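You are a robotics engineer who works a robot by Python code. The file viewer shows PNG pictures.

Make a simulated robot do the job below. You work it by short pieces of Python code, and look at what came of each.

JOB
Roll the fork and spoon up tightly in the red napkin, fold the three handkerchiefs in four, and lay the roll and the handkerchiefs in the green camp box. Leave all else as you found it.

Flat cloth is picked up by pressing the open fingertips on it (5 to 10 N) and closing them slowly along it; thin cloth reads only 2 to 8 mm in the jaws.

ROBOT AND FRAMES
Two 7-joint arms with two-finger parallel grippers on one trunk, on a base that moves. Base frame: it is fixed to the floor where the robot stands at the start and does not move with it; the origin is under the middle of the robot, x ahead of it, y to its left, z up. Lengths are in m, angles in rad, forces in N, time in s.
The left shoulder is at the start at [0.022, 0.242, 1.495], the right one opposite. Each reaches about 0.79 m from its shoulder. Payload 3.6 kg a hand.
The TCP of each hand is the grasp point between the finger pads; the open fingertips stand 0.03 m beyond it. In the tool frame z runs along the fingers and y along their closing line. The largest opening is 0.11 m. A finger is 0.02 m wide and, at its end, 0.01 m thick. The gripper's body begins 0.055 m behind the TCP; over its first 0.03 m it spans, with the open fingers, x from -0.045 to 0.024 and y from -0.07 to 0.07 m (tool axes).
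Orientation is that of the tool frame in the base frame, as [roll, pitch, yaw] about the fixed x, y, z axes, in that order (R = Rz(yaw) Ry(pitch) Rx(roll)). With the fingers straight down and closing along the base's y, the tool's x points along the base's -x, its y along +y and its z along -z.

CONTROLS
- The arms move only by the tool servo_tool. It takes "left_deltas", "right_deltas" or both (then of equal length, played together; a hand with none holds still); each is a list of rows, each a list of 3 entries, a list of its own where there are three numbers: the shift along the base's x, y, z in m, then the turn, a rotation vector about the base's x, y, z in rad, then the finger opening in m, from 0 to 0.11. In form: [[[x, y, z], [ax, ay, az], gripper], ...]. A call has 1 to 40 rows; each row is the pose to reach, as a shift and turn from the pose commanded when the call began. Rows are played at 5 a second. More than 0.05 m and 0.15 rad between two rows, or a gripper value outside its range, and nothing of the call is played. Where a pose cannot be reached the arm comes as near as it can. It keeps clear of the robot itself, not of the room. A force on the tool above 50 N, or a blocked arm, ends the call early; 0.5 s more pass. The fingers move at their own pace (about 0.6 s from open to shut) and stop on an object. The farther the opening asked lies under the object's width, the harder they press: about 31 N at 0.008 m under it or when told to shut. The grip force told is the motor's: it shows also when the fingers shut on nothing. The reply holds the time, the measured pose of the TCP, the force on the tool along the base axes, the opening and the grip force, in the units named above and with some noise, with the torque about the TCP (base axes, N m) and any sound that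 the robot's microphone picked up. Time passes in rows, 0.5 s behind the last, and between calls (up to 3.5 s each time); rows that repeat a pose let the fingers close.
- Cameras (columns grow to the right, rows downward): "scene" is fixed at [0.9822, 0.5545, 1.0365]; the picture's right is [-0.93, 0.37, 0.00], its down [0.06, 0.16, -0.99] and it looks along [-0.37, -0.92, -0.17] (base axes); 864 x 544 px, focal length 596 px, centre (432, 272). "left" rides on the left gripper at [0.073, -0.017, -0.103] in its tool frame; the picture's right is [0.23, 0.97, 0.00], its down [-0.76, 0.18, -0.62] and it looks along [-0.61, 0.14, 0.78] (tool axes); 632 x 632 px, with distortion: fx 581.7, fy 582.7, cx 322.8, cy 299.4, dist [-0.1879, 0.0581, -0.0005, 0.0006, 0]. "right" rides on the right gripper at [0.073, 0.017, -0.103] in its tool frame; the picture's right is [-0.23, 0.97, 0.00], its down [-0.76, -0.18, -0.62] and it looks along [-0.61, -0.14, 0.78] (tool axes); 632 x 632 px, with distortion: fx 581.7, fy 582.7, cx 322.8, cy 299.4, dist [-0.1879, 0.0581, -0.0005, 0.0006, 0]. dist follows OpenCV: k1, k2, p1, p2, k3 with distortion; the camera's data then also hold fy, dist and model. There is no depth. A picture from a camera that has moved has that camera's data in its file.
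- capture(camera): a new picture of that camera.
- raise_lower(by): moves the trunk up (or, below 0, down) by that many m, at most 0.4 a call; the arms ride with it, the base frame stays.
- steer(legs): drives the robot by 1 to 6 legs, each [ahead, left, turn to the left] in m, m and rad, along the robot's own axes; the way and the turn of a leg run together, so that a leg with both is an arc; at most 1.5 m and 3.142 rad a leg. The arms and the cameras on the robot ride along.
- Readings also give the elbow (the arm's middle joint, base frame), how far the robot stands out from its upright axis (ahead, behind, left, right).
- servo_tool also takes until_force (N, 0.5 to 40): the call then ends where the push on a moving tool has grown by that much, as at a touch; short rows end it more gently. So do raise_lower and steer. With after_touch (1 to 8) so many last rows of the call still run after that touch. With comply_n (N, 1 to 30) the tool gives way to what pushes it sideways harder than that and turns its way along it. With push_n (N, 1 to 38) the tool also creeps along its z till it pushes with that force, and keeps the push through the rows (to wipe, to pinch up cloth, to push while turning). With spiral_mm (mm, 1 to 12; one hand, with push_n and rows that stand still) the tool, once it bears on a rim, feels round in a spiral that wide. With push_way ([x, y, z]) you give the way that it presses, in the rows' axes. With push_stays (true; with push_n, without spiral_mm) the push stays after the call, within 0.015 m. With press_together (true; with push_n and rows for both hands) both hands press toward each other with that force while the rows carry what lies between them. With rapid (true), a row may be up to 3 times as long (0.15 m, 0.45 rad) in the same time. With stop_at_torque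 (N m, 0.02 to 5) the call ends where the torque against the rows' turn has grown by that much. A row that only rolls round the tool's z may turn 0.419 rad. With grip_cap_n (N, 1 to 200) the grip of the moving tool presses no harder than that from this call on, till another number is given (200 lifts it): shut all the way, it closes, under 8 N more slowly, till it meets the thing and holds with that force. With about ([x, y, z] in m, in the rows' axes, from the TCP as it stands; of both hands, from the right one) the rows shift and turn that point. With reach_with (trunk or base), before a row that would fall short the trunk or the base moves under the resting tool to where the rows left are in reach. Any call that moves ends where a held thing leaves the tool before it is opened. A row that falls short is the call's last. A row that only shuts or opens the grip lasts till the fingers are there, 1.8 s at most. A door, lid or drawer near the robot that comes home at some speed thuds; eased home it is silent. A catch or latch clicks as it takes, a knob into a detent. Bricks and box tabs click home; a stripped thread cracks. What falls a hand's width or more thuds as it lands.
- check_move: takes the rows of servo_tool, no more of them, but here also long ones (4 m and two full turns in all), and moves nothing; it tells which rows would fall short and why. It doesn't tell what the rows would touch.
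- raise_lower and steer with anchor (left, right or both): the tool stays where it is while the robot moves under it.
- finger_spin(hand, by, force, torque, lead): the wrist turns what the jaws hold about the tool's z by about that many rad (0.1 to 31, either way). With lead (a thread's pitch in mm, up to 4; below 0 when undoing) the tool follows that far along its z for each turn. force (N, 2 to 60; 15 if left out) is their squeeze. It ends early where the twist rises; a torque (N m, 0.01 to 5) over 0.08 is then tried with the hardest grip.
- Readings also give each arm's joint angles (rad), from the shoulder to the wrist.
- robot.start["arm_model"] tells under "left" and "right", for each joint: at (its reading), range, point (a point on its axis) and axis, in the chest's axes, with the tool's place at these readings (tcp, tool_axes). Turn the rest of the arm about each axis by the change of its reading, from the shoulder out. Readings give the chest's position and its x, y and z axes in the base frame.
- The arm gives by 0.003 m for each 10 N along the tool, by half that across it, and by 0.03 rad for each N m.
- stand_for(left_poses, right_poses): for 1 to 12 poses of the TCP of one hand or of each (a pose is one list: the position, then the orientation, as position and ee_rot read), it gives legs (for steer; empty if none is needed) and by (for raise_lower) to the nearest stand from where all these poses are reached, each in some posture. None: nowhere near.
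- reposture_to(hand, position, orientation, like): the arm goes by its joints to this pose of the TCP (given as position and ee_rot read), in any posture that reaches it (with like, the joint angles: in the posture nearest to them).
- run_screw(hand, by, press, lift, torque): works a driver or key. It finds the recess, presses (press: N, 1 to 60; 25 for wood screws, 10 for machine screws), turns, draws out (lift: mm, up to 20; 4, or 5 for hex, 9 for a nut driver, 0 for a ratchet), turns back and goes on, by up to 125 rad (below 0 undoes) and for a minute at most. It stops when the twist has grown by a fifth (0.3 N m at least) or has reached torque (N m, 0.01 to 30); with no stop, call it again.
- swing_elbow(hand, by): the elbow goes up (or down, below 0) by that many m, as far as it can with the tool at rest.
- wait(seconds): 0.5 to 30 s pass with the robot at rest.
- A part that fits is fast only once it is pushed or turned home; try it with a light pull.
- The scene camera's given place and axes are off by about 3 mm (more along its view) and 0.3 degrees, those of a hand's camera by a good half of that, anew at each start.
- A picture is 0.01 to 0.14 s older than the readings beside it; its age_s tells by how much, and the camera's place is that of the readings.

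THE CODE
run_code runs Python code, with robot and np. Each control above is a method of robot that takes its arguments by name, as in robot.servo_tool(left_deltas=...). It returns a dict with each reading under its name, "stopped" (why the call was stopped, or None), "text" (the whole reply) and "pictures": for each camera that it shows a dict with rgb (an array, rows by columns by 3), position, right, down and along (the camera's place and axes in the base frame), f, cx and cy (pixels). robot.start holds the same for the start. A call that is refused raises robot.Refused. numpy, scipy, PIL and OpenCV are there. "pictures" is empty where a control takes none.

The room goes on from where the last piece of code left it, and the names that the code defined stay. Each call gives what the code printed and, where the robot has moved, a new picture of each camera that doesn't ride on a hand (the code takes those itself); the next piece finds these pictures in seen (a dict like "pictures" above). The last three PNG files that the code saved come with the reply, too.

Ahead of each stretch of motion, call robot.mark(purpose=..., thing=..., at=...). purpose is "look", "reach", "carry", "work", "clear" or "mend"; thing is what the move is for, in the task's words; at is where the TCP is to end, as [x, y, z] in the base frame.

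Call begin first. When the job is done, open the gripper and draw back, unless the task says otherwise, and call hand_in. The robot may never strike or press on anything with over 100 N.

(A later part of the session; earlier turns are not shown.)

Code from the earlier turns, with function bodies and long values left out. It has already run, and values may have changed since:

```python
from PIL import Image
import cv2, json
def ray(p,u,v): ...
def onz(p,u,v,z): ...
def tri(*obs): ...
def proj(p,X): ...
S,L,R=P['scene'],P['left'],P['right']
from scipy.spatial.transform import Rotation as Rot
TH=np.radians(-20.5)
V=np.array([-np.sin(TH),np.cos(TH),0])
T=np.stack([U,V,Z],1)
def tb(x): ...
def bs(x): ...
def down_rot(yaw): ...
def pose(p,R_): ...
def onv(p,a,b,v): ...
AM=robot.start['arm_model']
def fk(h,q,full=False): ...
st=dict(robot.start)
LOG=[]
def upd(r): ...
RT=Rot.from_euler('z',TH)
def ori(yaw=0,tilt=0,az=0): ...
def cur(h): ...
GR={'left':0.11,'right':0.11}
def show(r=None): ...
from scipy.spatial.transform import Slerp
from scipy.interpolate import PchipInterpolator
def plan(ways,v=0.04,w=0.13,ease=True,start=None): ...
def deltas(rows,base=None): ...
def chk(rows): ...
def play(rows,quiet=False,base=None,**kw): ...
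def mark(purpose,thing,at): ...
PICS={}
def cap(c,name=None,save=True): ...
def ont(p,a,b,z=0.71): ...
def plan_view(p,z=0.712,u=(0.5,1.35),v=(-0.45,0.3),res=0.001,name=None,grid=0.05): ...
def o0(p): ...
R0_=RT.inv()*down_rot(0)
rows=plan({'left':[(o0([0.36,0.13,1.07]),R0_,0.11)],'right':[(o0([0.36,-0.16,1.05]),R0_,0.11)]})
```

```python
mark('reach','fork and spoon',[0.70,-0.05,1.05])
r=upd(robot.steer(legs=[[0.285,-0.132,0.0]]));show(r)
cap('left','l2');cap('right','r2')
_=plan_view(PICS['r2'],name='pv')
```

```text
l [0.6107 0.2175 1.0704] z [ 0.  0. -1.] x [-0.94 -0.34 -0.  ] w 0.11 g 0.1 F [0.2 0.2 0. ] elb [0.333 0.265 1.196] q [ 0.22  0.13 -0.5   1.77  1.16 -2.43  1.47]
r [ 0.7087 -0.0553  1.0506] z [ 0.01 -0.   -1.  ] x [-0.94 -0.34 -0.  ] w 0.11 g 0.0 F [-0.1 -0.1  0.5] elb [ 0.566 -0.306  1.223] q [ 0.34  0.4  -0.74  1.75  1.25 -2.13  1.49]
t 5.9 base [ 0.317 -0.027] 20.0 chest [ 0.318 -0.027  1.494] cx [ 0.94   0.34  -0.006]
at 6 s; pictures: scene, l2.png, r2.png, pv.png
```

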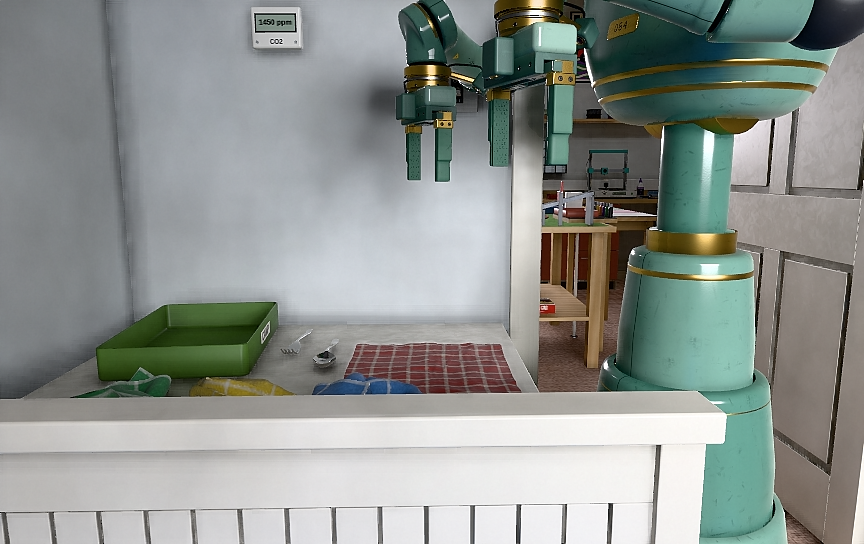

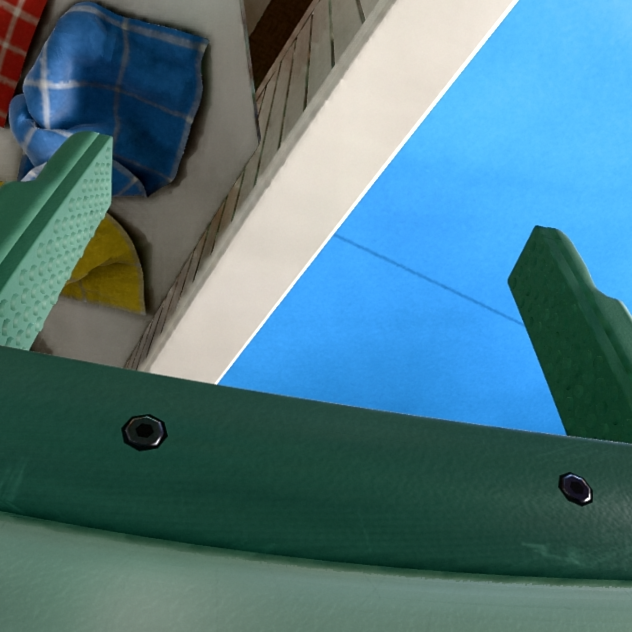

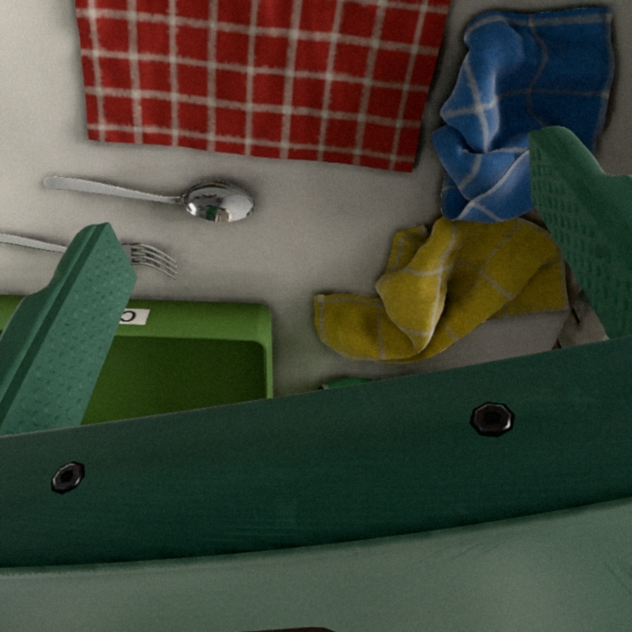

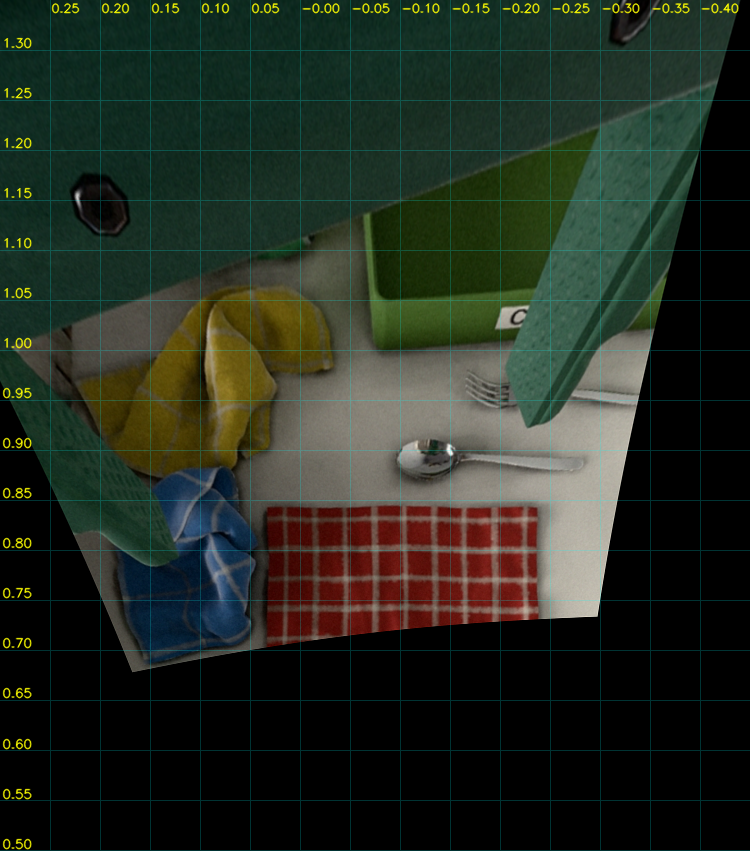

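```python
def chest_now():
    return np.array(st['chest position'])@T, T.T@np.array(st['chest axes']).T
def chest_at(u,v,hd,z): return np.array([u,v,z]),Rot.from_euler('z',np.radians(hd)).as_matrix()
def ik(h,q,p,Rr,ch,it=60,lim=True):
    c,C=ch;pt=C.T@(np.array(p)-c);Rt=C.T@Rr.as_matrix();q=np.array(q,float);rg=np.array(AM[h]['range'])
    for _ in range(it):
        tcp,Rm,pts,axs=fk(h,q,True)
        e=np.r_[pt-tcp,0.3*Rot.from_matrix(Rt@Rm.T).as_rotvec()]
        if np.linalg.norm(e)<2e-4:break
        J=np.vstack([np.cross(axs,tcp-pts).T,0.3*axs.T])
        dq=J.T@np.linalg.solve(J@J.T+1e-4*np.eye(6),e);dq*=min(1,0.2/np.abs(dq).max())
        q=q+dq
        if lim:q=np.clip(q,rg[:,0],rg[:,1])
    tcp,Rm,pts,axs=fk(h,q,True)
    return q,np.linalg.norm(e),c+C@pts[3]
def sim(rows,ch=None,q0=None,every=0):
    ch=ch or chest_now();out={}
    for h,R_ in rows.items():
        q=(q0 or {}).get(h,st[h+'_joint angles']);E=[];w=0
        for i,(p,r_,g) in enumerate(R_):
            q,e,el=ik(h,q,p,r_,ch);E.append(el);w=max(w,e)
            if every and i%every==0: print('   ',i,q.round(2),round(e,4),el.round(3))
        E=np.array(E);print(h,'q',q.round(2),'maxerr %.4f'%w,'elbow end',el.round(3),'v range',E[:,1].min().round(3),E[:,1].max().round(3),'zmin',E[:,2].min().round(3));out[h]=q
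    return out
s0=robot.start
_=sim(rows,ch=(np.array(s0['chest position'])@T,T.T@np.array(s0['chest axes']).T),q0={h:s0[h+'_joint angles'] for h in('left','right')})
print(LOG[0]['left_joint angles'],LOG[0]['right_joint angles'])
R2=PICS['r2']
im=Image.fromarray(R2['rgb']).crop((0,130,320,340)).resize((1280,840),Image.LANCZOS);im.save('a.png')
Image.fromarray(S['rgb']).crop((265,315,365,380)).resize((1200,780),Image.LANCZOS).save('b.png')
```

```text
left q [ 0.23  0.14 -0.5   1.77  1.16 -2.42  1.47] maxerr 0.0000 elbow end [0.013 0.294 1.197] v range 0.231 0.294 zmin 1.19
right q [ 0.33  0.4  -0.72  1.74  1.25 -2.13  1.48] maxerr 0.0000 elbow end [ 0.249 -0.274  1.222] v range -0.41 -0.274 zmin 1.222
[0.225, 0.136, -0.497, 1.77, 1.159, -2.428, 1.468] [0.34, 0.403, -0.738, 1.751, 1.255, -2.133, 1.491]
at 6 s; pictures: a.png, b.png
```

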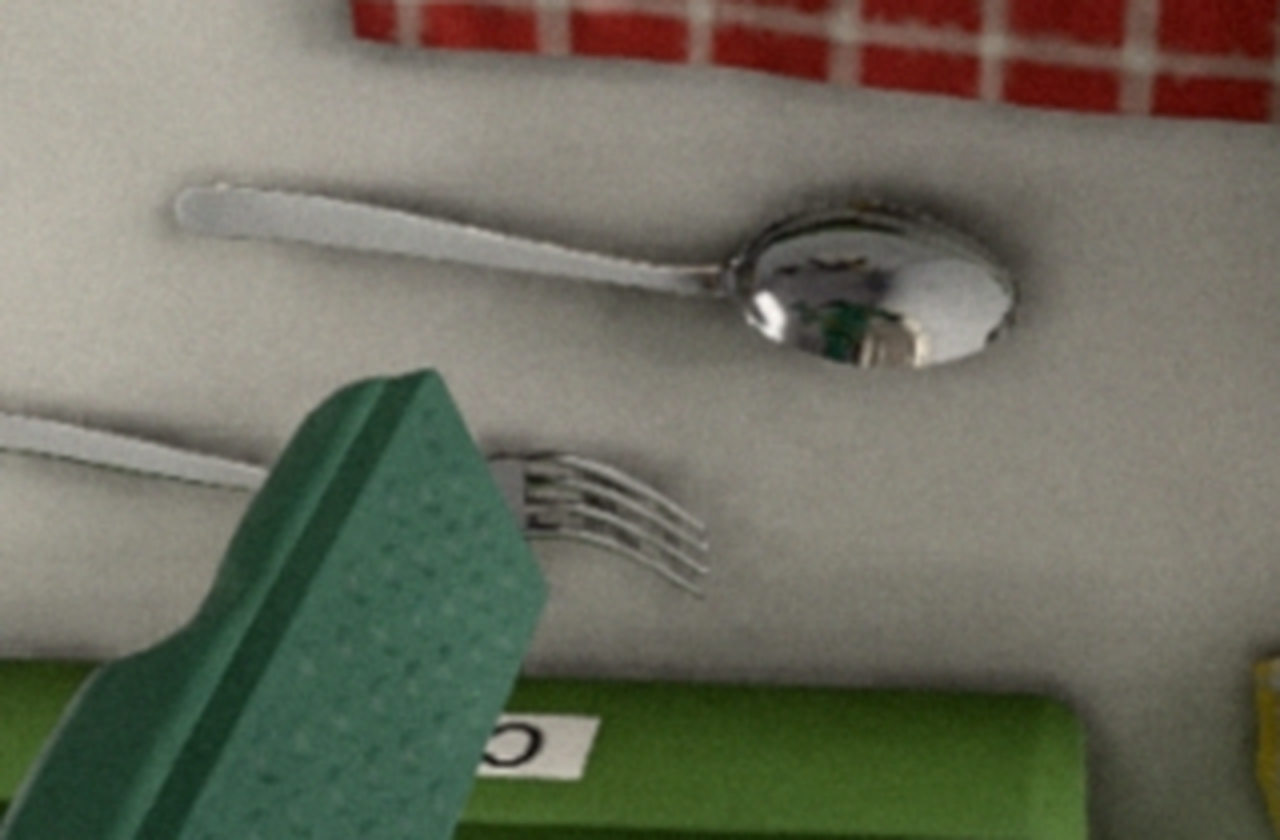

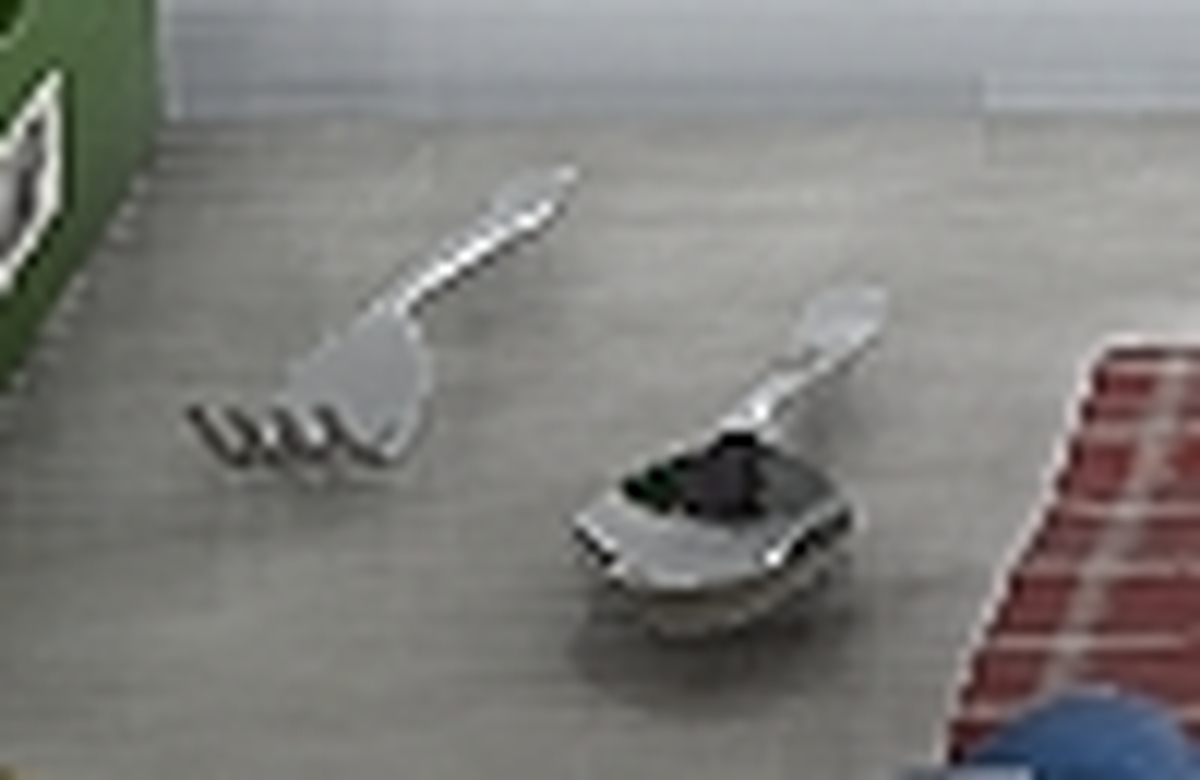

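```python
def trt(*o): x,e=tri(*o); return (x@T).round(4),e
def A_(x,y): return (R2,x/4-0.5,130+y/4-0.5)
def B_(x,y): return (S,265+x/12-0.5,315+y/12-0.5)
print('spoon handle end',trt(A_(178,207),B_(860,290)))
print('spoon neck',trt(A_(715,280),B_(745,425)))
print('spoon tip',trt(A_(1018,297),B_(680,590)))
print('tine near',trt(A_(706,530),B_(320,408)),'tine far',trt(A_(703,596),B_(190,405)))
print('napkin far right',trt(A_(355,38),B_(1100,350)))
R1=PICS['r1']
print('nap near right',trt((R1,62,181),(R,365.5,303.5),(S,501,343.5)),'near left',trt((R1,367,214),(L,90,265)))
print('far left',ont(R2,414,171,0.712),'far right',ont(R2,88,139,0.712))
for q in [(0,430),(130,452),(265,478)]: print('fork handle',ont(*A_(*q),0.72))
print('fork end from scene',ont(*B_(572,170),0.712),ont(*B_(572,170),0.716))
print('box',ont(R2,262,301),ont(R2,0,295))
```

```text
spoon handle end (array([ 0.8898, -0.2848,  0.7065]), [0.0002, 0.0002])
spoon neck (array([ 0.8886, -0.1595,  0.7215]), [0.0011, 0.0011])
spoon tip (array([ 0.8879, -0.095 ,  0.7175]), [0.0012, 0.0012])
tine near (array([ 0.9522, -0.1627,  0.7238]), [0.0006, 0.0006]) tine far (array([ 0.9715, -0.1641,  0.7238]), [0.0008, 0.0008])
napkin far right (array([ 0.8448, -0.2379,  0.7096]), [0.0007, 0.0007])
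nap near right (array([ 0.5703, -0.2318,  0.7112]), [0.0008, 0.0008, 0.0016]) near left (array([0.5791, 0.0405, 0.7012]), [0.0024, 0.0024])
far left [0.8419 0.0355 0.712 ] far right [ 0.8429 -0.237   0.712 ]
fork handle [ 0.9447 -0.3328  0.72  ]
fork handle [ 0.9476 -0.3007  0.72  ]
fork handle [ 0.9514 -0.2681  0.72  ]
fork end from scene [ 0.9472 -0.3418  0.712 ] [ 0.9444 -0.3269  0.716 ]
box [ 0.9985 -0.0822  0.71  ] [ 1.0249 -0.3552  0.71  ]
at 6 s; pictures: none, as the robot has not moved
```

```python
DZ=0.38
rows=plan({'left':[([0.66,0.10,0.90+DZ],ori(-20,10,0),0.11)],'right':[([0.885,-0.19,0.83+DZ],ori(90),0.04)]})
q=sim(rows,every=3)
c,C=chest_now();ch2=(c-[0,0,DZ],C)
s={'right':(np.array([0.885,-0.19,0.83]),ori(90))}
seq=[([0.888,-0.19,0.74],None,0.03),([0.888,-0.19,0.79],None,0),([0.765,-0.10,0.79],None,0),([0.765,-0.10,0.745],None,0),([0.765,-0.10,0.79],None,0.03),([0.953,-0.258,0.79],ori(85),0.03),([0.953,-0.258,0.74],None,0.03),([0.953,-0.258,0.79],None,0)]
r2=plan({'right':seq},start=s);q2=sim(r2,ch2,q,every=3)
s={'right':(np.array([0.953,-0.258,0.79]),ori(85))}
for sg in (1,-1):
    r3=plan({'right':[([0.85,-0.16,0.81],ori(85+sg*90),0),([0.765,-0.10,0.76],ori(85+sg*180),0)]},start=s);_=sim(r3,ch2,q2,every=4)
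```

```text
0 [ 0.24  0.1  -0.5   1.81  1.22 -2.54  1.5 ] 0.0 [0.34  0.256 1.197]
    3 [ 0.41  0.14 -0.68  1.91  1.66 -2.86  1.83] 0.0001 [0.382 0.279 1.217]
    6 [ 0.71  0.2  -0.93  1.95  1.98 -2.86  1.98] 0.0 [0.444 0.317 1.27 ]
    9 [ 0.95  0.14 -1.02  1.94  2.16 -2.85  1.96] 0.0 [0.495 0.314 1.324]
left q [ 0.95  0.14 -1.02  1.94  2.16 -2.85  1.96] maxerr 0.0002 elbow end [0.495 0.314 1.324] v range 0.233 0.319 zmin 1.197
    0 [ 0.38  0.45 -0.72  1.76  1.33 -2.16  1.37] 0.0 [ 0.577 -0.316  1.233]
    3 [ 0.49  0.57 -0.66  1.75  1.54 -2.23  0.97] 0.0 [ 0.61  -0.341  1.265]
    6 [ 0.61  0.65 -0.59  1.67  1.7  -2.31  0.53] 0.0 [ 0.636 -0.355  1.296]
    9 [ 0.75  0.68 -0.52  1.5   1.82 -2.43  0.08] 0.0 [ 0.66  -0.356  1.326]
right q [ 0.75  0.68 -0.52  1.5   1.82 -2.43  0.08] maxerr 0.0000 elbow end [ 0.66  -0.356  1.326] v range -0.357 -0.316 zmin 1.233
    0 [ 0.66  0.61 -0.45  1.44  1.62 -2.32 -0.08] 0.0 [ 0.646 -0.343  0.921]
    3 [ 0.61  0.55 -0.43  1.34  1.44 -2.15 -0.25] 0.0 [ 0.636 -0.331  0.906]
    6 [ 0.64  0.6  -0.45  1.49  1.66 -2.37 -0.  ] 0.0 [ 0.643 -0.342  0.918]
    9 [ 0.57  0.6  -0.64  1.85  1.8  -2.46  0.47] 0.0 [ 0.628 -0.345  0.903]
    12 [ 0.45  0.52 -0.6   1.81  1.58 -2.37  0.34] 0.0 [ 0.601 -0.33   0.874]
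    15 [ 0.56  0.59 -0.63  1.87  1.81 -2.49  0.5 ] 0.0002 [ 0.625 -0.342  0.899]
    18 [ 0.59  0.59 -0.41  1.58  1.69 -2.44  0.11] 0.0001 [ 0.633 -0.345  0.908]
    21 [ 0.77  0.56 -0.29  1.1   1.42 -2.24 -0.37] 0.0 [ 0.668 -0.325  0.941]
    24 [ 0.78  0.53 -0.33  0.91  1.26 -1.99 -0.57] 0.0 [ 0.669 -0.315  0.939]
right q [ 0.8   0.55 -0.28  1.03  1.38 -2.21 -0.42] maxerr 0.0002 elbow end [ 0.673 -0.322  0.947] v range -0.348 -0.315 zmin 0.874
    0 [ 0.78  0.56 -0.29  1.11  1.43 -2.26 -0.46] 0.0 [ 0.668 -0.324  0.941]
    4 [ 0.7   0.56 -0.32  1.34  1.6  -2.42 -0.67] 0.0 [ 0.655 -0.331  0.926]
    8 [ 0.65  0.56 -0.36  1.5   1.72 -2.52 -0.94] 0.0002 [ 0.645 -0.333  0.916]
    12 [ 0.61  0.55 -0.39  1.63  1.81 -2.61 -1.23] 0.0001 [ 0.637 -0.331  0.906]
    16 [ 0.55  0.51 -0.4   1.73  1.86 -2.7  -1.56] 0.0002 [ 0.625 -0.324  0.891]
    20 [ 0.47  0.42 -0.38  1.79  1.84 -2.8  -1.95] 0.0 [ 0.604 -0.306  0.869]
    24 [ 0.37  0.31 -0.32  1.83  1.74 -2.86 -2.43] 0.0001 [ 0.573 -0.282  0.844]
right q [ 0.34  0.27 -0.31  1.84  1.7  -2.86 -2.57] maxerr 0.0002 elbow end [ 0.564 -0.275  0.838] v range -0.333 -0.275 zmin 0.838
    0 [ 0.77  0.55 -0.27  1.11  1.42 -2.27 -0.22] 0.0 [ 0.668 -0.322  0.94 ]
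    4 [ 0.69  0.53 -0.26  1.34  1.57 -2.47  0.53] 0.0 [ 0.653 -0.323  0.92 ]
    8 [ 0.64  0.55 -0.34  1.5   1.72 -2.55  1.24] 0.0 [ 0.644 -0.33   0.913]
    12 [ 0.63  0.6  -0.46  1.63  1.8  -2.52  1.88] 0.0 [ 0.641 -0.342  0.915]
    16 [ 0.63  0.63 -0.58  1.73  1.82 -2.45  2.46] 0.0 [ 0.64  -0.349  0.917]
    20 [ 0.61  0.64 -0.66  1.79  1.77 -2.38  2.99] 0.0002 [ 0.635 -0.351  0.913]
    24 [ 1.95  0.44 -2.57  1.85  1.91 -0.69  3.  ] 0.0929 [ 0.721 -0.264  1.196]
right q [ 2.13  0.19 -2.57  2.    2.02 -0.3   3.  ] maxerr 0.2495 elbow end [ 0.693 -0.193  1.258] v range -0.378 -0.193 zmin 0.913
at 6 s; pictures: none, as the robot has not moved
```

```python
def swivel(h,q,p,Rr,ch,cost,steps=120):
    q,e,el=ik(h,q,p,Rr,ch);best=(cost(q,el),q,el)
    for sg in (1,-1):
        qq=q.copy();prev=None
        for _ in range(steps):
            tcp,Rm,pts,axs=fk(h,qq,True);J=np.vstack([np.cross(axs,tcp-pts).T,0.3*axs.T]);n=np.linalg.svd(J)[2][-1]
            if prev is None:n=n*sg*np.sign(n[2] or 1)
            elif n@prev<0:n=-n
            prev=n;q2_,e,el=ik(h,qq+0.04*n,p,Rr,ch)
            if e>1e-3 or np.linalg.norm(q2_-qq)<0.01:break
            qq=q2_;c_=cost(qq,el)
            if c_<best[0]:best=(c_,qq,el)
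    return best[1],best[2]
DZ=0.33
ch=chest_now();c,C=ch;ch2=(c-[0,0,DZ],C)
pA=np.array([0.885,-0.19,0.81+DZ])
q=sim(plan({'right':[(pA,ori(90),0.11)]}))
for vt in (-0.27,-0.24):
    qA,el=swivel('right',q['right'],pA,ori(90),ch,lambda q,el:abs(el[1]-vt)+0.01*np.abs(q-np.array([0.6,0.3,-0.3,1.5,1.5,-2.3,0])).sum());print(vt,qA.round(2),el)
    s={'right':(pA-[0,0,DZ],ori(90))}
    r2=plan({'right':seq},start=s);q2=sim(r2,ch2,{'right':qA},every=3)
    s={'right':(np.array([0.953,-0.258,0.79]),ori(85))}
    for sg in (1,-1):
        r3=plan({'right':[([0.85,-0.16,0.79],ori(85+sg*90),0),([0.765,-0.10,0.76],ori(85+sg*180),0)]},start=s);_=sim(r3,ch2,q2,every=6)
qq=st['left_joint angles']
for dz in np.arange(0.01,0.34,0.01):
    qq,e,el=ik('left',qq,*cur('left'),(c-[0,0,dz],C))
    if round(dz*100)%4==1: print(round(dz,2),qq.round(2),round(e,4),el.round(3))
```

```text
right q [ 0.67  0.65 -0.57  1.4   1.57 -2.13 -0.16] maxerr 0.0000 elbow end [ 0.646 -0.352  1.307] v range -0.353 -0.315 zmin 1.232
-0.27 [ 0.55  0.29 -0.02  1.4   1.28 -2.52 -0.26] [ 0.61731856 -0.26918683  1.25310359]
    0 [ 0.52  0.31 -0.08  1.29  1.14 -2.26 -0.42] 0.0 [ 0.613 -0.276  0.92 ]
    3 [ 0.53  0.31 -0.09  1.28  1.12 -2.23 -0.44] 0.0 [ 0.614 -0.276  0.921]
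    6 [ 0.43  0.22 -0.04  1.54  1.26 -2.55 -0.16] 0.0 [ 0.585 -0.257  0.899]
    9 [ 0.27  0.02 -0.08  1.8   1.33 -2.85  0.16] 0.0 [ 0.522 -0.214  0.871]
    12 [ 0.25  0.12 -0.17  1.75  1.23 -2.6   0.05] 0.0001 [ 0.527 -0.241  0.871]
    15 [ 0.32  0.12 -0.08  1.72  1.34 -2.74  0.08] 0.0 [ 0.548 -0.239  0.879]
    18 [ 0.54  0.34 -0.04  1.32  1.2  -2.35 -0.34] 0.0001 [ 0.619 -0.283  0.926]
    21 [ 0.76  0.43 -0.09  0.91  1.07 -2.06 -0.63] 0.0 [ 0.665 -0.292  0.977]
    24 [ 0.77  0.42 -0.14  0.77  1.   -1.87 -0.74] 0.0 [ 0.667 -0.288  0.978]
right q [ 0.76  0.43 -0.09  0.91  1.07 -2.07 -0.63] maxerr 0.0002 elbow end [ 0.665 -0.292  0.976] v range -0.292 -0.214 zmin 0.871
    0 [ 0.72  0.42 -0.09  0.98  1.11 -2.11 -0.69] 0.0 [ 0.658 -0.293  0.968]
    6 [ 0.57  0.41 -0.17  1.3   1.28 -2.29 -1.1 ] 0.0 [ 0.627 -0.299  0.936]
    12 [ 0.48  0.42 -0.29  1.51  1.41 -2.37 -1.57] 0.0 [ 0.607 -0.306  0.921]
    18 [ 0.42  0.43 -0.39  1.65  1.45 -2.38 -2.13] 0.0002 [ 0.592 -0.311  0.912]
    24 [ 0.37  0.43 -0.5   1.73  1.41 -2.31 -2.77] 0.0001 [ 0.578 -0.314  0.903]
right q [ 0.36  0.43 -0.52  1.74  1.4  -2.3  -2.88] maxerr 0.0002 elbow end [ 0.576 -0.315  0.902] v range -0.315 -0.293 zmin 0.902
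    0 [ 0.72  0.4  -0.06  0.98  1.08 -2.12 -0.46] 0.0 [ 0.658 -0.289  0.966]
    6 [ 0.56  0.2   0.12  1.3   1.02 -2.4   0.45] 0.0 [ 0.616 -0.246  0.921]
    12 [ 0.48 -0.07  0.29  1.51  0.82 -2.54  1.15] 0.0 [ 0.572 -0.178  0.9  ]
    18 [ 0.42 -0.3   0.38  1.65  0.53 -2.47  1.71] 0.0 [ 0.529 -0.122  0.899]
    24 [ 0.31 -0.4   0.35  1.73  0.4  -2.37  2.37] 0.0002 [ 0.487 -0.102  0.895]
right q [ 0.29 -0.4   0.33  1.74  0.4  -2.36  2.51] maxerr 0.0002 elbow end [ 0.481 -0.104  0.893] v range -0.289 -0.099 zmin 0.893
-0.24 [ 0.55  0.18  0.11  1.4   1.14 -2.56 -0.34] [ 0.61201763 -0.24080105  1.24791381]
    0 [ 0.52  0.24  0.02  1.29  1.04 -2.29 -0.47] 0.0 [ 0.608 -0.258  0.915]
    3 [ 0.52  0.25  0.01  1.28  1.03 -2.27 -0.49] 0.0 [ 0.61  -0.259  0.916]
    6 [ 0.43  0.11  0.07  1.54  1.13 -2.59 -0.25] 0.0 [ 0.577 -0.228  0.895]
    9 [ 0.26 -0.12  0.04  1.8   1.12 -2.82 -0.04] 0.0 [ 0.507 -0.176  0.873]
    12 [ 0.24  0.01 -0.07  1.75  1.11 -2.63 -0.06] 0.0 [ 0.514 -0.213  0.868]
    15 [ 0.32  0.    0.04  1.72  1.2  -2.77 -0.03] 0.0 [ 0.536 -0.206  0.877]
    18 [ 0.54  0.29  0.03  1.32  1.14 -2.38 -0.37] 0.0001 [ 0.617 -0.271  0.923]
    21 [ 0.76  0.4  -0.04  0.91  1.03 -2.08 -0.65] 0.0 [ 0.665 -0.287  0.975]
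    24 [ 0.77  0.4  -0.09  0.77  0.95 -1.88 -0.76] 0.0 [ 0.667 -0.284  0.976]
right q [ 0.76  0.4  -0.04  0.91  1.03 -2.08 -0.65] maxerr 0.0002 elbow end [ 0.665 -0.287  0.975] v range -0.287 -0.176 zmin 0.867
    0 [ 0.72  0.39 -0.04  0.98  1.06 -2.12 -0.71] 0.0 [ 0.658 -0.287  0.966]
    6 [ 0.56  0.37 -0.13  1.3   1.25 -2.31 -1.12] 0.0 [ 0.624 -0.291  0.932]
    12 [ 0.47  0.39 -0.24  1.51  1.39 -2.41 -1.58] 0.0 [ 0.604 -0.298  0.917]
    18 [ 0.41  0.4  -0.36  1.65  1.44 -2.41 -2.14] 0.0002 [ 0.588 -0.304  0.907]
    24 [ 0.36  0.41 -0.47  1.73  1.4  -2.34 -2.78] 0.0001 [ 0.574 -0.309  0.9  ]
right q [ 0.35  0.41 -0.49  1.74  1.39 -2.32 -2.89] maxerr 0.0002 elbow end [ 0.573 -0.31   0.899] v range -0.31 -0.287 zmin 0.899
    0 [ 0.72  0.38 -0.01  0.98  1.03 -2.13 -0.48] 0.0 [ 0.657 -0.283  0.964]
    6 [ 0.57  0.15  0.18  1.3   0.95 -2.41  0.4 ] 0.0 [ 0.614 -0.233  0.92 ]
    12 [ 0.5  -0.12  0.35  1.51  0.71 -2.51  1.07] 0.0 [ 0.571 -0.164  0.904]
    18 [ 0.44 -0.34  0.44  1.65  0.43 -2.43  1.62] 0.0 [ 0.528 -0.109  0.905]
    24 [ 0.31 -0.4   0.35  1.73  0.4  -2.37  2.37] 0.0002 [ 0.487 -0.102  0.895]
right q [ 0.29 -0.4   0.33  1.74  0.4  -2.36  2.51] maxerr 0.0002 elbow end [ 0.481 -0.104  0.893] v range -0.283 -0.096 zmin 0.893
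0.01 [ 0.23  0.12 -0.48  1.79  1.2  -2.5   1.51] 0.0 [0.334 0.261 1.186]
0.05 [ 0.26  0.1  -0.46  1.88  1.53 -2.86  1.83] 0.0002 [0.347 0.261 1.15 ]
0.09 [ 0.48  0.33 -0.7   1.96  1.9  -2.85  2.17] 0.0 [0.374 0.34  1.147]
0.13 [ 0.67  0.44 -0.84  2.01  2.1  -2.79  2.32] 0.0 [0.4   0.38  1.147]
0.17 [ 0.85  0.5  -0.93  2.05  2.25 -2.74  2.41] 0.0 [0.422 0.404 1.147]
0.21 [ 1.01  0.53 -0.99  2.07  2.38 -2.7   2.47] 0.0 [0.439 0.42  1.146]
0.25 [ 1.16  0.55 -1.04  2.07  2.51 -2.67  2.51] 0.0002 [0.452 0.43  1.146]
0.29 [ 1.31  0.56 -1.07  2.06  2.63 -2.65  2.53] 0.0002 [0.461 0.436 1.144]
0.33 [ 1.45  0.56 -1.1   2.02  2.74 -2.63  2.54] 0.0002 [0.466 0.438 1.142]
at 6 s; pictures: none, as the robot has not moved
```

```python
def repost(h,p,Rr,like=None):
    e=(RT*Rr).as_euler('xyz').tolist()
    kw={} if like is None else {'like':[float(x) for x in like]}
    r=upd(robot.reposture_to(hand=h,position=bs(p).tolist(),orientation=e,**kw));show(r);return r
mark('reach','spoon',[0.885,-0.19,0.81])
r=repost('right',pA,ori(90),[0.55,0.29,-0.02,1.4,1.28,-2.52,-0.26])
cap('right','r3');_=plan_view(PICS['r3'],name='pv')
```

```text
l [0.6116 0.2171 1.0702] z [ 0.  0. -1.] x [-0.94 -0.34 -0.  ] w 0.11 g 0.1 F [-0.2 -0.2  0.2] elb [0.333 0.265 1.196] q [ 0.22  0.13 -0.5   1.77  1.16 -2.43  1.47]
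r [ 0.8855 -0.1897  1.1399] z [-0.  0. -1.] x [ 0. -1. -0.] w 0.11 g 0.2 F [ 0.  -0.1  0.1] elb [ 0.619 -0.273  1.253] q [ 0.55  0.3  -0.04  1.4   1.3  -2.52 -0.25]
t 8.1 base [ 0.317 -0.027] 20.0 chest [ 0.32  -0.027  1.494] cx [ 0.94   0.34  -0.007]
at 8 s; pictures: scene, r3.png, pv.png
```

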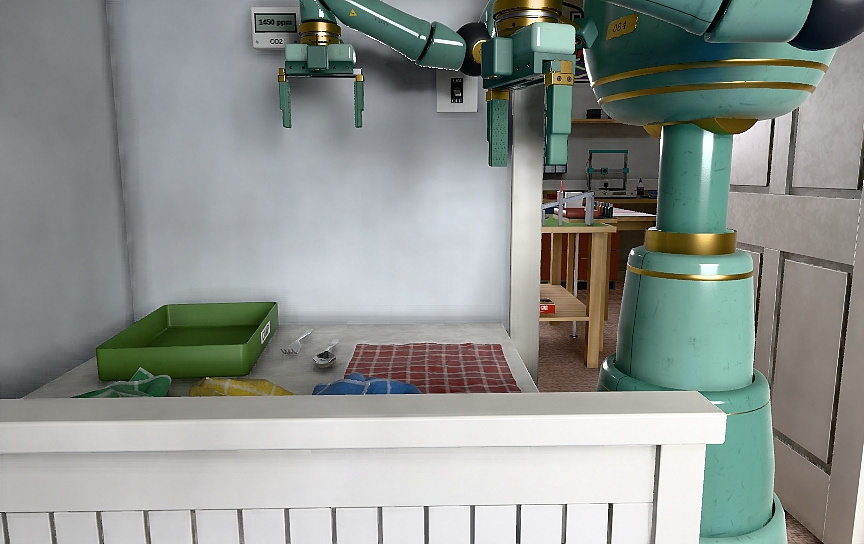

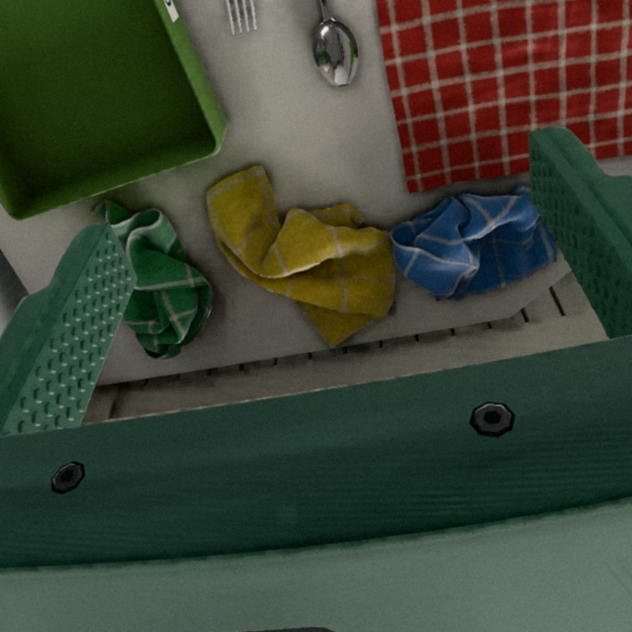

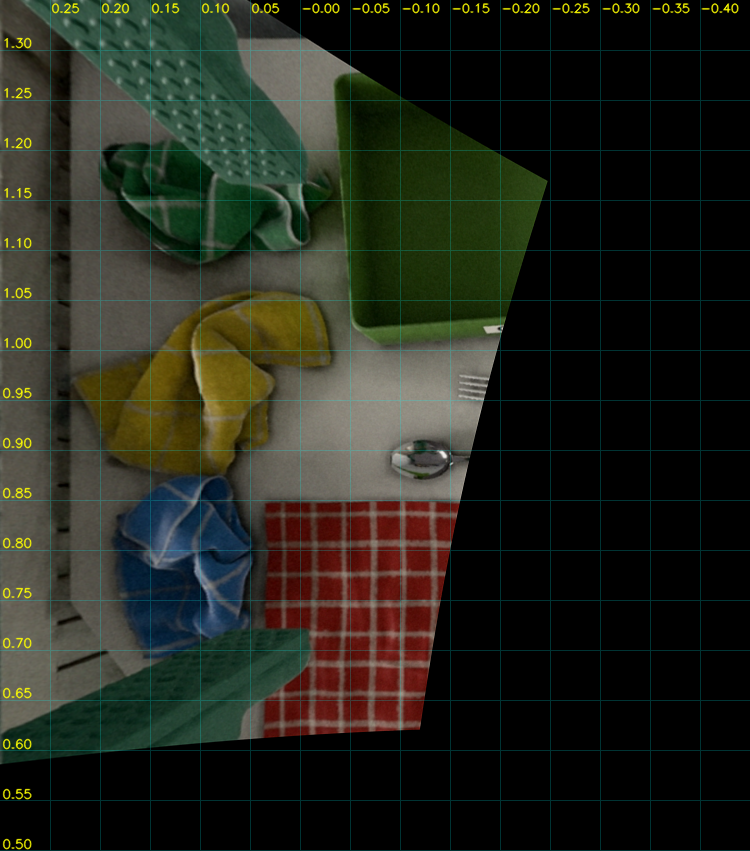

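```python
r=upd(robot.raise_lower(by=-0.33,anchor='left'));show(r);print(st['stands out'],st['trunk travel left (down, up)'])
cap('right','r4')
im=PICS['r4']['rgb'].copy()
for X in [(0.8886,-0.1595,0.7215),(0.8879,-0.095,0.7175),(0.888,-0.19,0.718)]:
    cv2.circle(im,tuple(int(round(a)) for a in proj(PICS['r4'],bs(X))[0]),4,(255,0,255),1)
Image.fromarray(im).save('r4.png')
```

```text
l [0.6115 0.2169 1.0697] z [ 0.  0. -1.] x [-0.94 -0.34 -0.  ] w 0.11 g 0.1 F [ 0.2 -0.   0.1] elb [0.342 0.244 1.156] q [ 0.22  0.06 -0.42  1.87  1.36 -2.77  1.68]
r [ 0.8861 -0.1901  1.1014] z [ 0.  0. -1.] x [ 0. -1. -0.] w 0.11 g 0.1 F [ 0.  -0.1  0.2] elb [ 0.619 -0.273  1.214] q [ 0.54  0.3  -0.03  1.41  1.3  -2.52 -0.24]
t 9.2 base [ 0.317 -0.027] 20.0 chest [ 0.322 -0.026  1.456] cx [ 0.94   0.34  -0.012]
[0.55, 0.32, 0.31, 0.44] [-0.57, 0.194]
at 9 s; pictures: scene, r4.png
```

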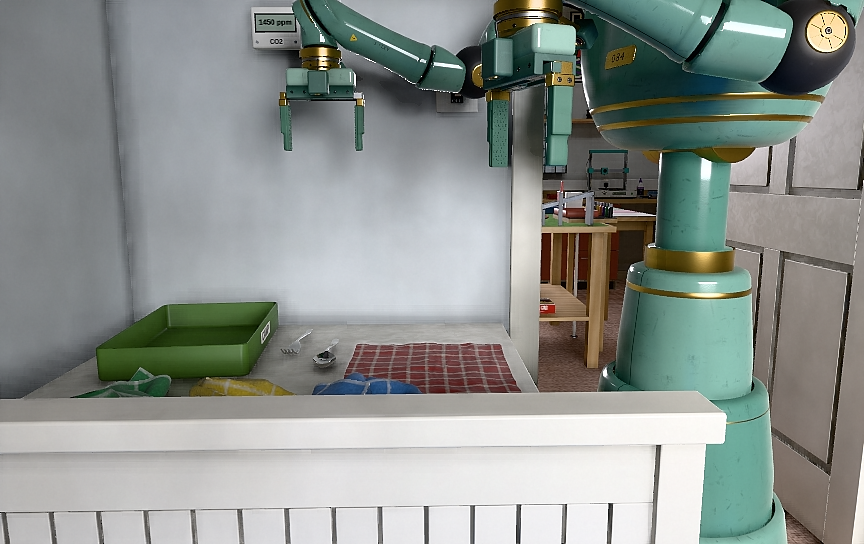

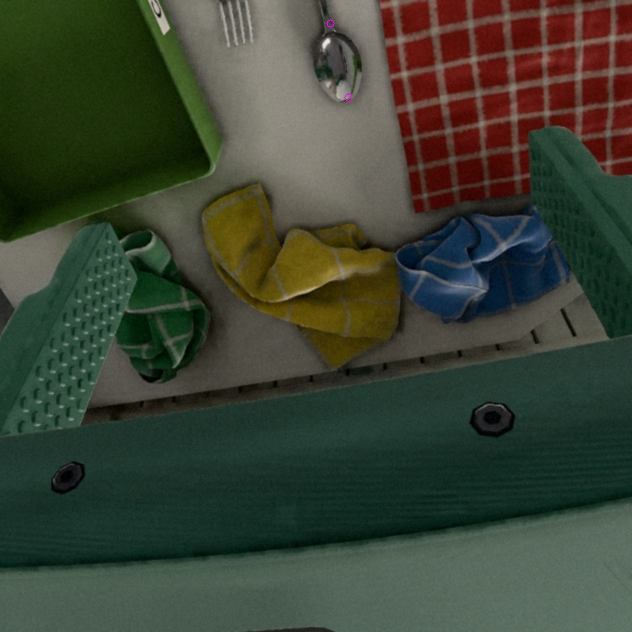

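```python
print(r['text'])
c,C=chest_now()
rows=plan({'left':[([0.70,0.10,1.16],ori(0,35,0),0.04)]})
_=sim(rows,every=2);chk(rows)
```

```text
t: 9.2
left_position: [0.6487, -0.011, 1.0697]
left_ee_rot: [3.138, 0.002, 3.128]
left_contact_force: [0.2, -0.1, 0.1]
left_torque: [0.02, 0.02, 0.01]
left_width: 0.11
left_grasp_force: 0.1
left_joint angles: [0.223, 0.056, -0.415, 1.869, 1.361, -2.772, 1.676]
left_elbow: [0.4062, 0.109, 1.1561]
left hand out of reach, approached as far as the arm can: row 1
right_position: [0.7634, -0.4884, 1.1014]
right_ee_rot: [-3.141, 0.002, -1.927]
right_contact_force: [0.0, -0.1, 0.2]
right_torque: [0.02, 0.0, 0.0]
right_width: 0.11
right_grasp_force: 0.1
right_joint angles: [0.543, 0.302, -0.033, 1.412, 1.3, -2.522, -0.239]
right_elbow: [0.484, -0.472, 1.214]
trunk travel left (down, up): [-0.57, 0.194]
robot x, y, heading: [0.2871, -0.1364, -0.008]
stands out: [0.55, 0.32, 0.31, 0.44]
chest position: [0.2919, -0.1374, 1.4559]
chest axes: [[0.9999, -0.0107, -0.0117], [0.0107, 0.9999, 0.0002], [0.0117, -0.0003, 0.9999]]
    0 [ 0.25  0.07 -0.5   1.91  1.23 -2.63  1.58] 0.0 [0.347 0.247 1.158]
    2 [ 0.31  0.09 -0.66  1.97  1.03 -2.38  1.45] 0.0 [0.362 0.255 1.164]
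    4 [ 0.4   0.09 -0.82  1.99  0.85 -2.16  1.34] 0.0 [0.383 0.262 1.174]
left q [ 0.45  0.09 -0.89  1.98  0.76 -2.05  1.3 ] maxerr 0.0000 elbow end [0.395 0.264 1.18 ] v range 0.247 0.264 zmin 1.158
6 rows: every row is in reach
at 9 s; pictures: scene
```

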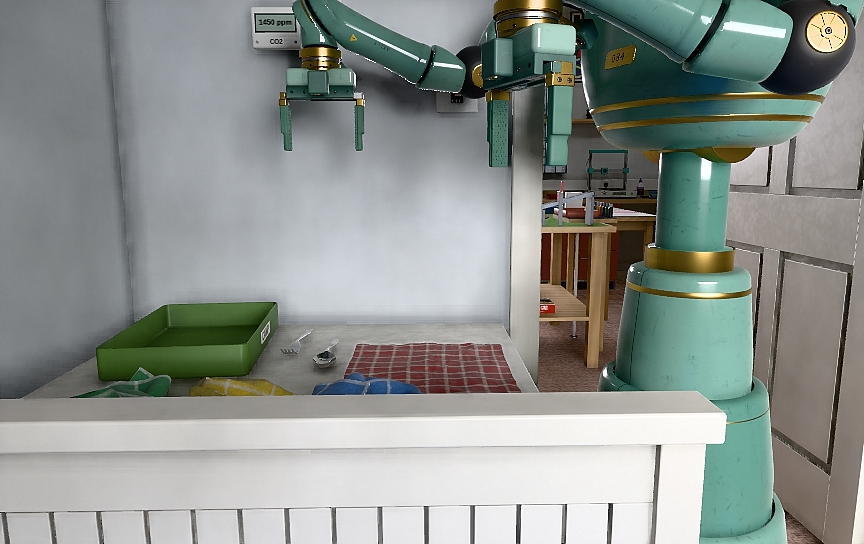

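```python
ch=chest_now();pL=np.array([0.70,0.13,1.19]);RL=ori(0,20,0)
q=sim(plan({'left':[(pL,RL,0.11)]}))
qL,el=swivel('left',q['left'],pL,RL,ch,lambda q,el:abs(el[2]-1.29)+(1 if el[1]<0.2 else 0));print(qL.round(2),el)
mark('reach','red napkin',[0.70,0.13,0.90])
r=repost('left',pL,RL,qL)
mark('reach','spoon',[0.886,-0.19,0.81])
if st['left_elbow'][2]>1.25:
    r=upd(robot.raise_lower(by=-0.29));show(r);print(st['stands out'],st['trunk travel left (down, up)'])
cap('right','r4');cap('left','l4')
im=PICS['r4']['rgb'].copy()
for X in [(0.8886,-0.1595,0.7215),(0.8879,-0.095,0.7175),(0.888,-0.19,0.718)]:
    cv2.circle(im,tuple(int(round(a)) for a in proj(PICS['r4'],bs(X))[0]),4,(255,0,255),1)
Image.fromarray(im).save('r4.png')
```

```text
left q [ 0.5  -0.07 -0.64  1.91  1.26 -2.67  1.5 ] maxerr 0.0000 elbow end [0.426 0.227 1.193] v range 0.227 0.237 zmin 1.16
[ 0.98  0.31 -1.2   1.91  1.48 -2.11  1.71] [0.47718347 0.36037333 1.29245062]
l [0.7003 0.1301 1.1895] z [ 0.34 -0.   -0.94] x [-0.94  0.   -0.34] w 0.11 g 0.0 F [0.  0.2 0. ] elb [0.479 0.364 1.299] q [ 1.    0.32 -1.23  1.91  1.48 -2.07  1.71]
r [ 0.8855 -0.1896  1.1015] z [ 0.  0. -1.] x [-0. -1. -0.] w 0.11 g 0.0 F [0.1 0.  0.3] elb [ 0.619 -0.273  1.214] q [ 0.54  0.3  -0.04  1.41  1.3  -2.52 -0.24]
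t 10.9 base [ 0.317 -0.027] 20.0 chest [ 0.322 -0.026  1.457] cx [ 0.94   0.34  -0.012]
STOPPED: the arm was blocked (no touch is felt); the commanded pose is now the measured one
l [0.7011 0.1299 0.9438] z [ 0.33 -0.   -0.94] x [-0.94 -0.   -0.33] w 0.11 g 0.0 F [ 0.1 -0.1 -0.1] elb [0.526 0.395 1.097] q [ 1.27  0.37 -1.46  2.03  1.5  -1.94  1.87]
r [ 0.8846 -0.1893  0.8548] z [-0. -0. -1.] x [ 0. -1.  0.] w 0.11 g 0.0 F [ 0.1 -0.1  0.2] elb [ 0.648 -0.349  0.995] q [ 0.58  0.62 -0.36  1.6   1.57 -2.3  -0.07]
t 14.6 base [ 0.317 -0.027] 20.0 chest [ 0.358 -0.013  1.219] cx [ 0.934  0.337 -0.121]
[0.55, 0.32, 0.38, 0.49] [-0.332, 0.431]
at 15 s; pictures: scene, l4.png, r4.png
```

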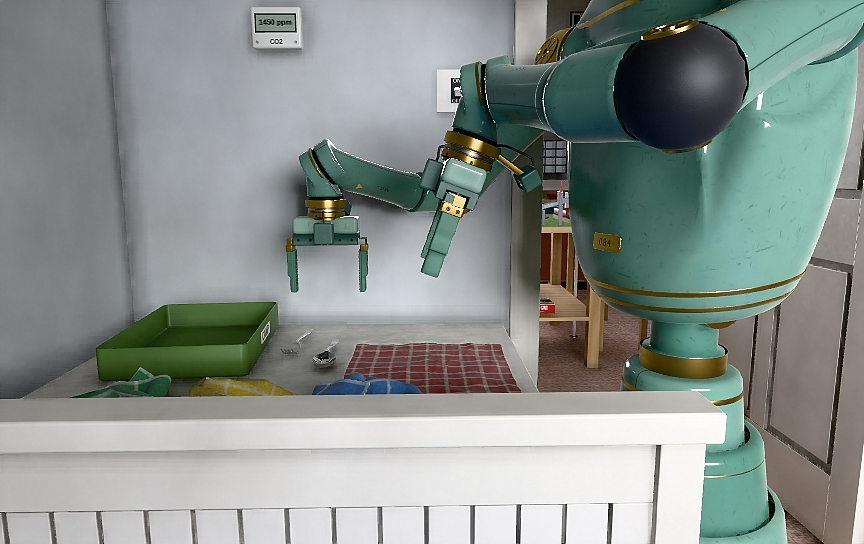

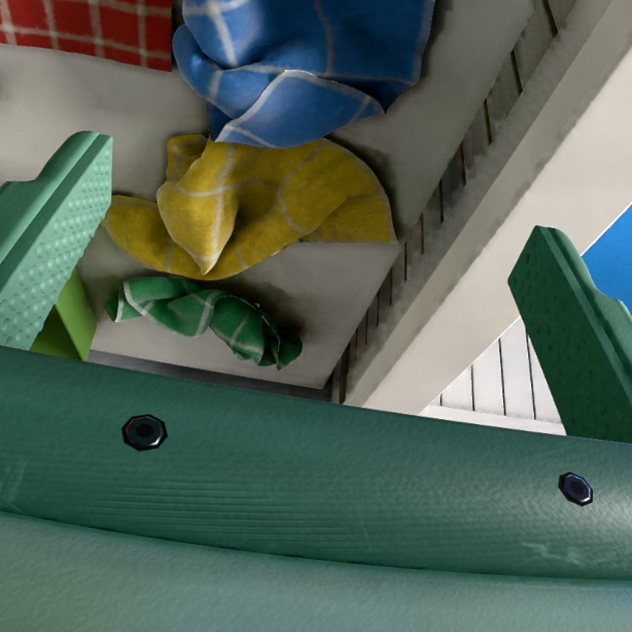

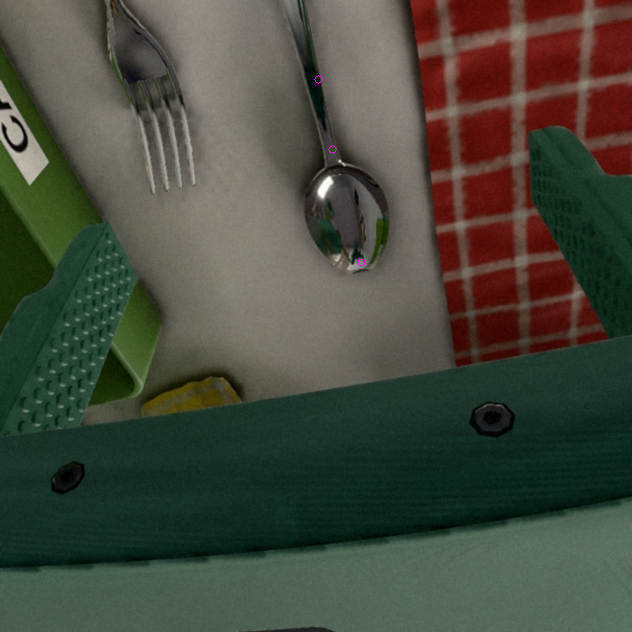

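```python
print(r['text'])
Sx=cap('scene','s5',save=False)
Image.fromarray(Sx['rgb']).crop((280,40,580,300)).resize((1200,1040),Image.LANCZOS).save('a.png')
print(proj(Sx,st['right_elbow']))
print(robot.servo_tool.__doc__)
```

```text
t: 14.6
left_position: [0.7022, -0.1239, 0.9438]
left_ee_rot: [-3.139, 0.34, 2.786]
left_contact_force: [0.1, -0.1, -0.1]
left_torque: [0.02, 0.02, -0.01]
left_width: 0.11
left_grasp_force: 0.0
left_joint angles: [1.274, 0.368, -1.461, 2.03, 1.504, -1.939, 1.874]
left_elbow: [0.6311, 0.186, 1.0969]
right_position: [0.7623, -0.4871, 0.8548]
right_ee_rot: [3.14, 0.0, -1.927]
right_contact_force: [0.1, -0.1, 0.2]
right_torque: [0.02, 0.03, -0.01]
right_width: 0.11
right_grasp_force: 0.0
right_joint angles: [0.576, 0.618, -0.356, 1.595, 1.566, -2.3, -0.073]
right_elbow: [0.4849, -0.554, 0.995]
the right forearm leant on something, up to 24 N
trunk travel left (down, up): [-0.332, 0.431]
robot x, y, heading: [0.287, -0.1364, -0.008]
stands out: [0.55, 0.32, 0.38, 0.49]
chest position: [0.3313, -0.1373, 1.2188]
chest axes: [[0.9926, -0.0108, -0.1209], [0.0108, 0.9999, -0.0004], [0.1209, -0.0009, 0.9927]]
stops so far: 1
stopped: the arm was blocked (no touch is felt); the commanded pose is now the measured one
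[[456.69631183 190.95648731]]
None
at 15 s; pictures: a.png
```

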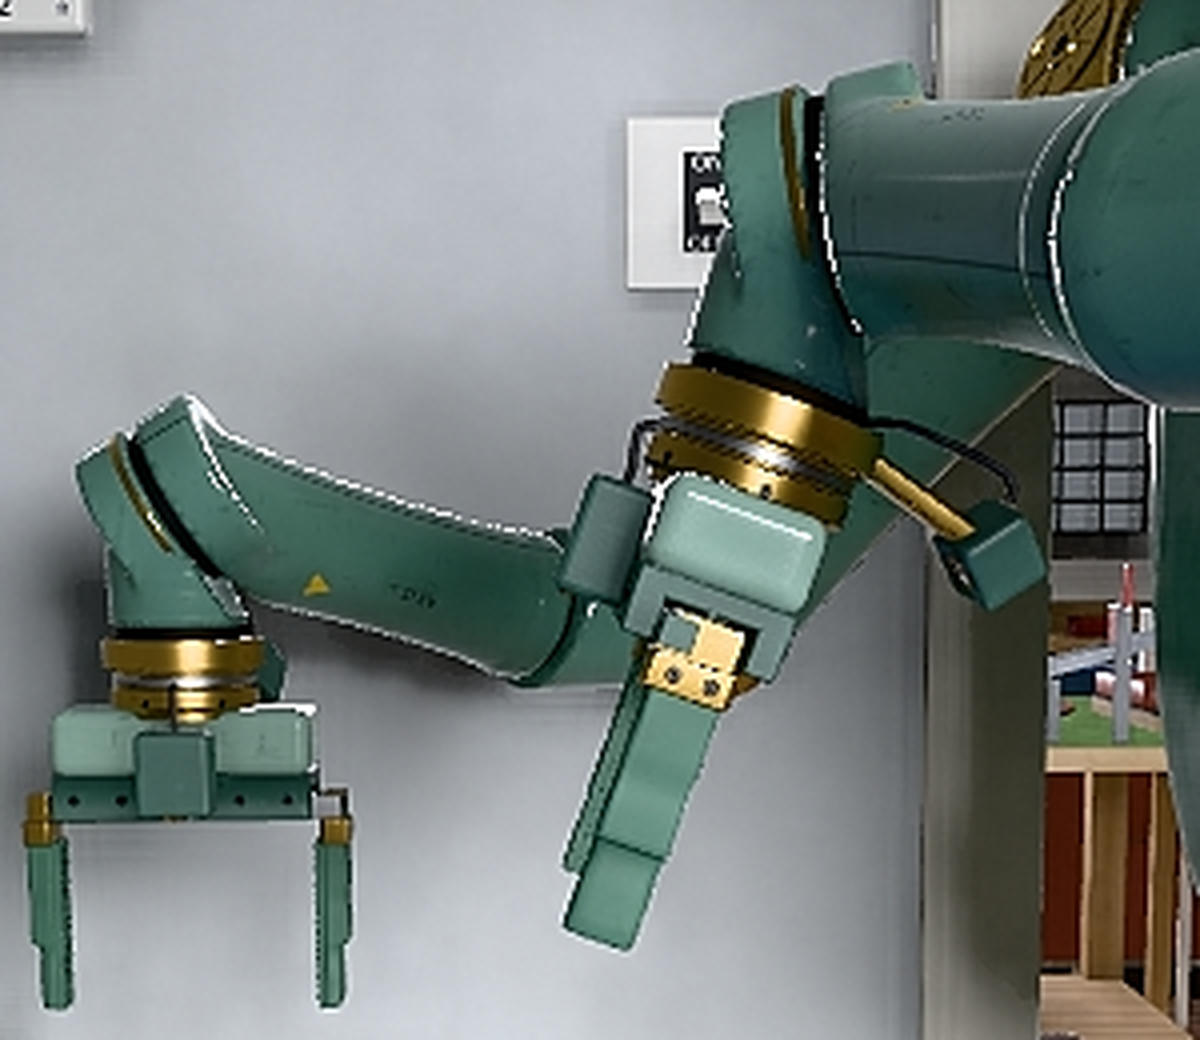

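```python
a,b=LOG[-2],LOG[-1]
def chof(s): return np.array(s['chest position'])@T, T.T@np.array(s['chest axes']).T
def curof(s,h): return np.array(s[h+'_position'])@T, RT.inv()*Rot.from_euler('xyz',s[h+'_ee_rot'])
for h in('left','right'):
    q=a[h+'_joint angles']
    sl=Slerp([0,1],Rot.from_matrix([chof(a)[1],chof(b)[1]]))
    for t in np.linspace(0,1,11):
        q,e,el=ik(h,q,curof(a,h)[0]*(1-t)+curof(b,h)[0]*t,curof(b,h)[1],(chof(a)[0]*(1-t)+chof(b)[0]*t,sl(t).as_matrix()))
    print(h,q.round(2),el.round(3),'real',b[h+'_joint angles'],tb(b[h+'_elbow']))
ch=chest_now()
for vt in(-0.32,-0.30,-0.28,-0.26,-0.24):
    qq,el=swivel('right',st['right_joint angles'],*cur('right'),ch,lambda q,el:abs(el[1]-vt)+(1 if el[2]>1.0 else 0));print(vt,qq.round(2),el.round(3))
```

```text
left [ 1.07  0.33 -1.25  2.03  1.5  -2.17  1.86] [0.507 0.377 1.046] real [1.274, 0.368, -1.461, 2.03, 1.504, -1.939, 1.874] [0.526 0.395 1.097]
right [ 0.51  0.3   0.02  1.59  1.4  -2.64 -0.13] [ 0.623 -0.272  0.953] real [0.576, 0.618, -0.356, 1.595, 1.566, -2.3, -0.073] [ 0.648 -0.349  0.995]
-0.32 [ 0.53  0.48 -0.19  1.59  1.51 -2.46 -0.08] [ 0.636 -0.318  0.973]
-0.3 [ 0.52  0.4  -0.09  1.59  1.46 -2.55 -0.1 ] [ 0.63  -0.298  0.962]
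-0.28 [ 0.51  0.34 -0.02  1.59  1.43 -2.61 -0.12] [ 0.625 -0.282  0.956]
-0.26 [ 0.52  0.25  0.06  1.59  1.36 -2.68 -0.16] [ 0.621 -0.26   0.95 ]
-0.24 [ 0.53  0.17  0.15  1.59  1.28 -2.72 -0.21] [ 0.617 -0.238  0.946]
at 15 s; pictures: none, as the robot has not moved
```

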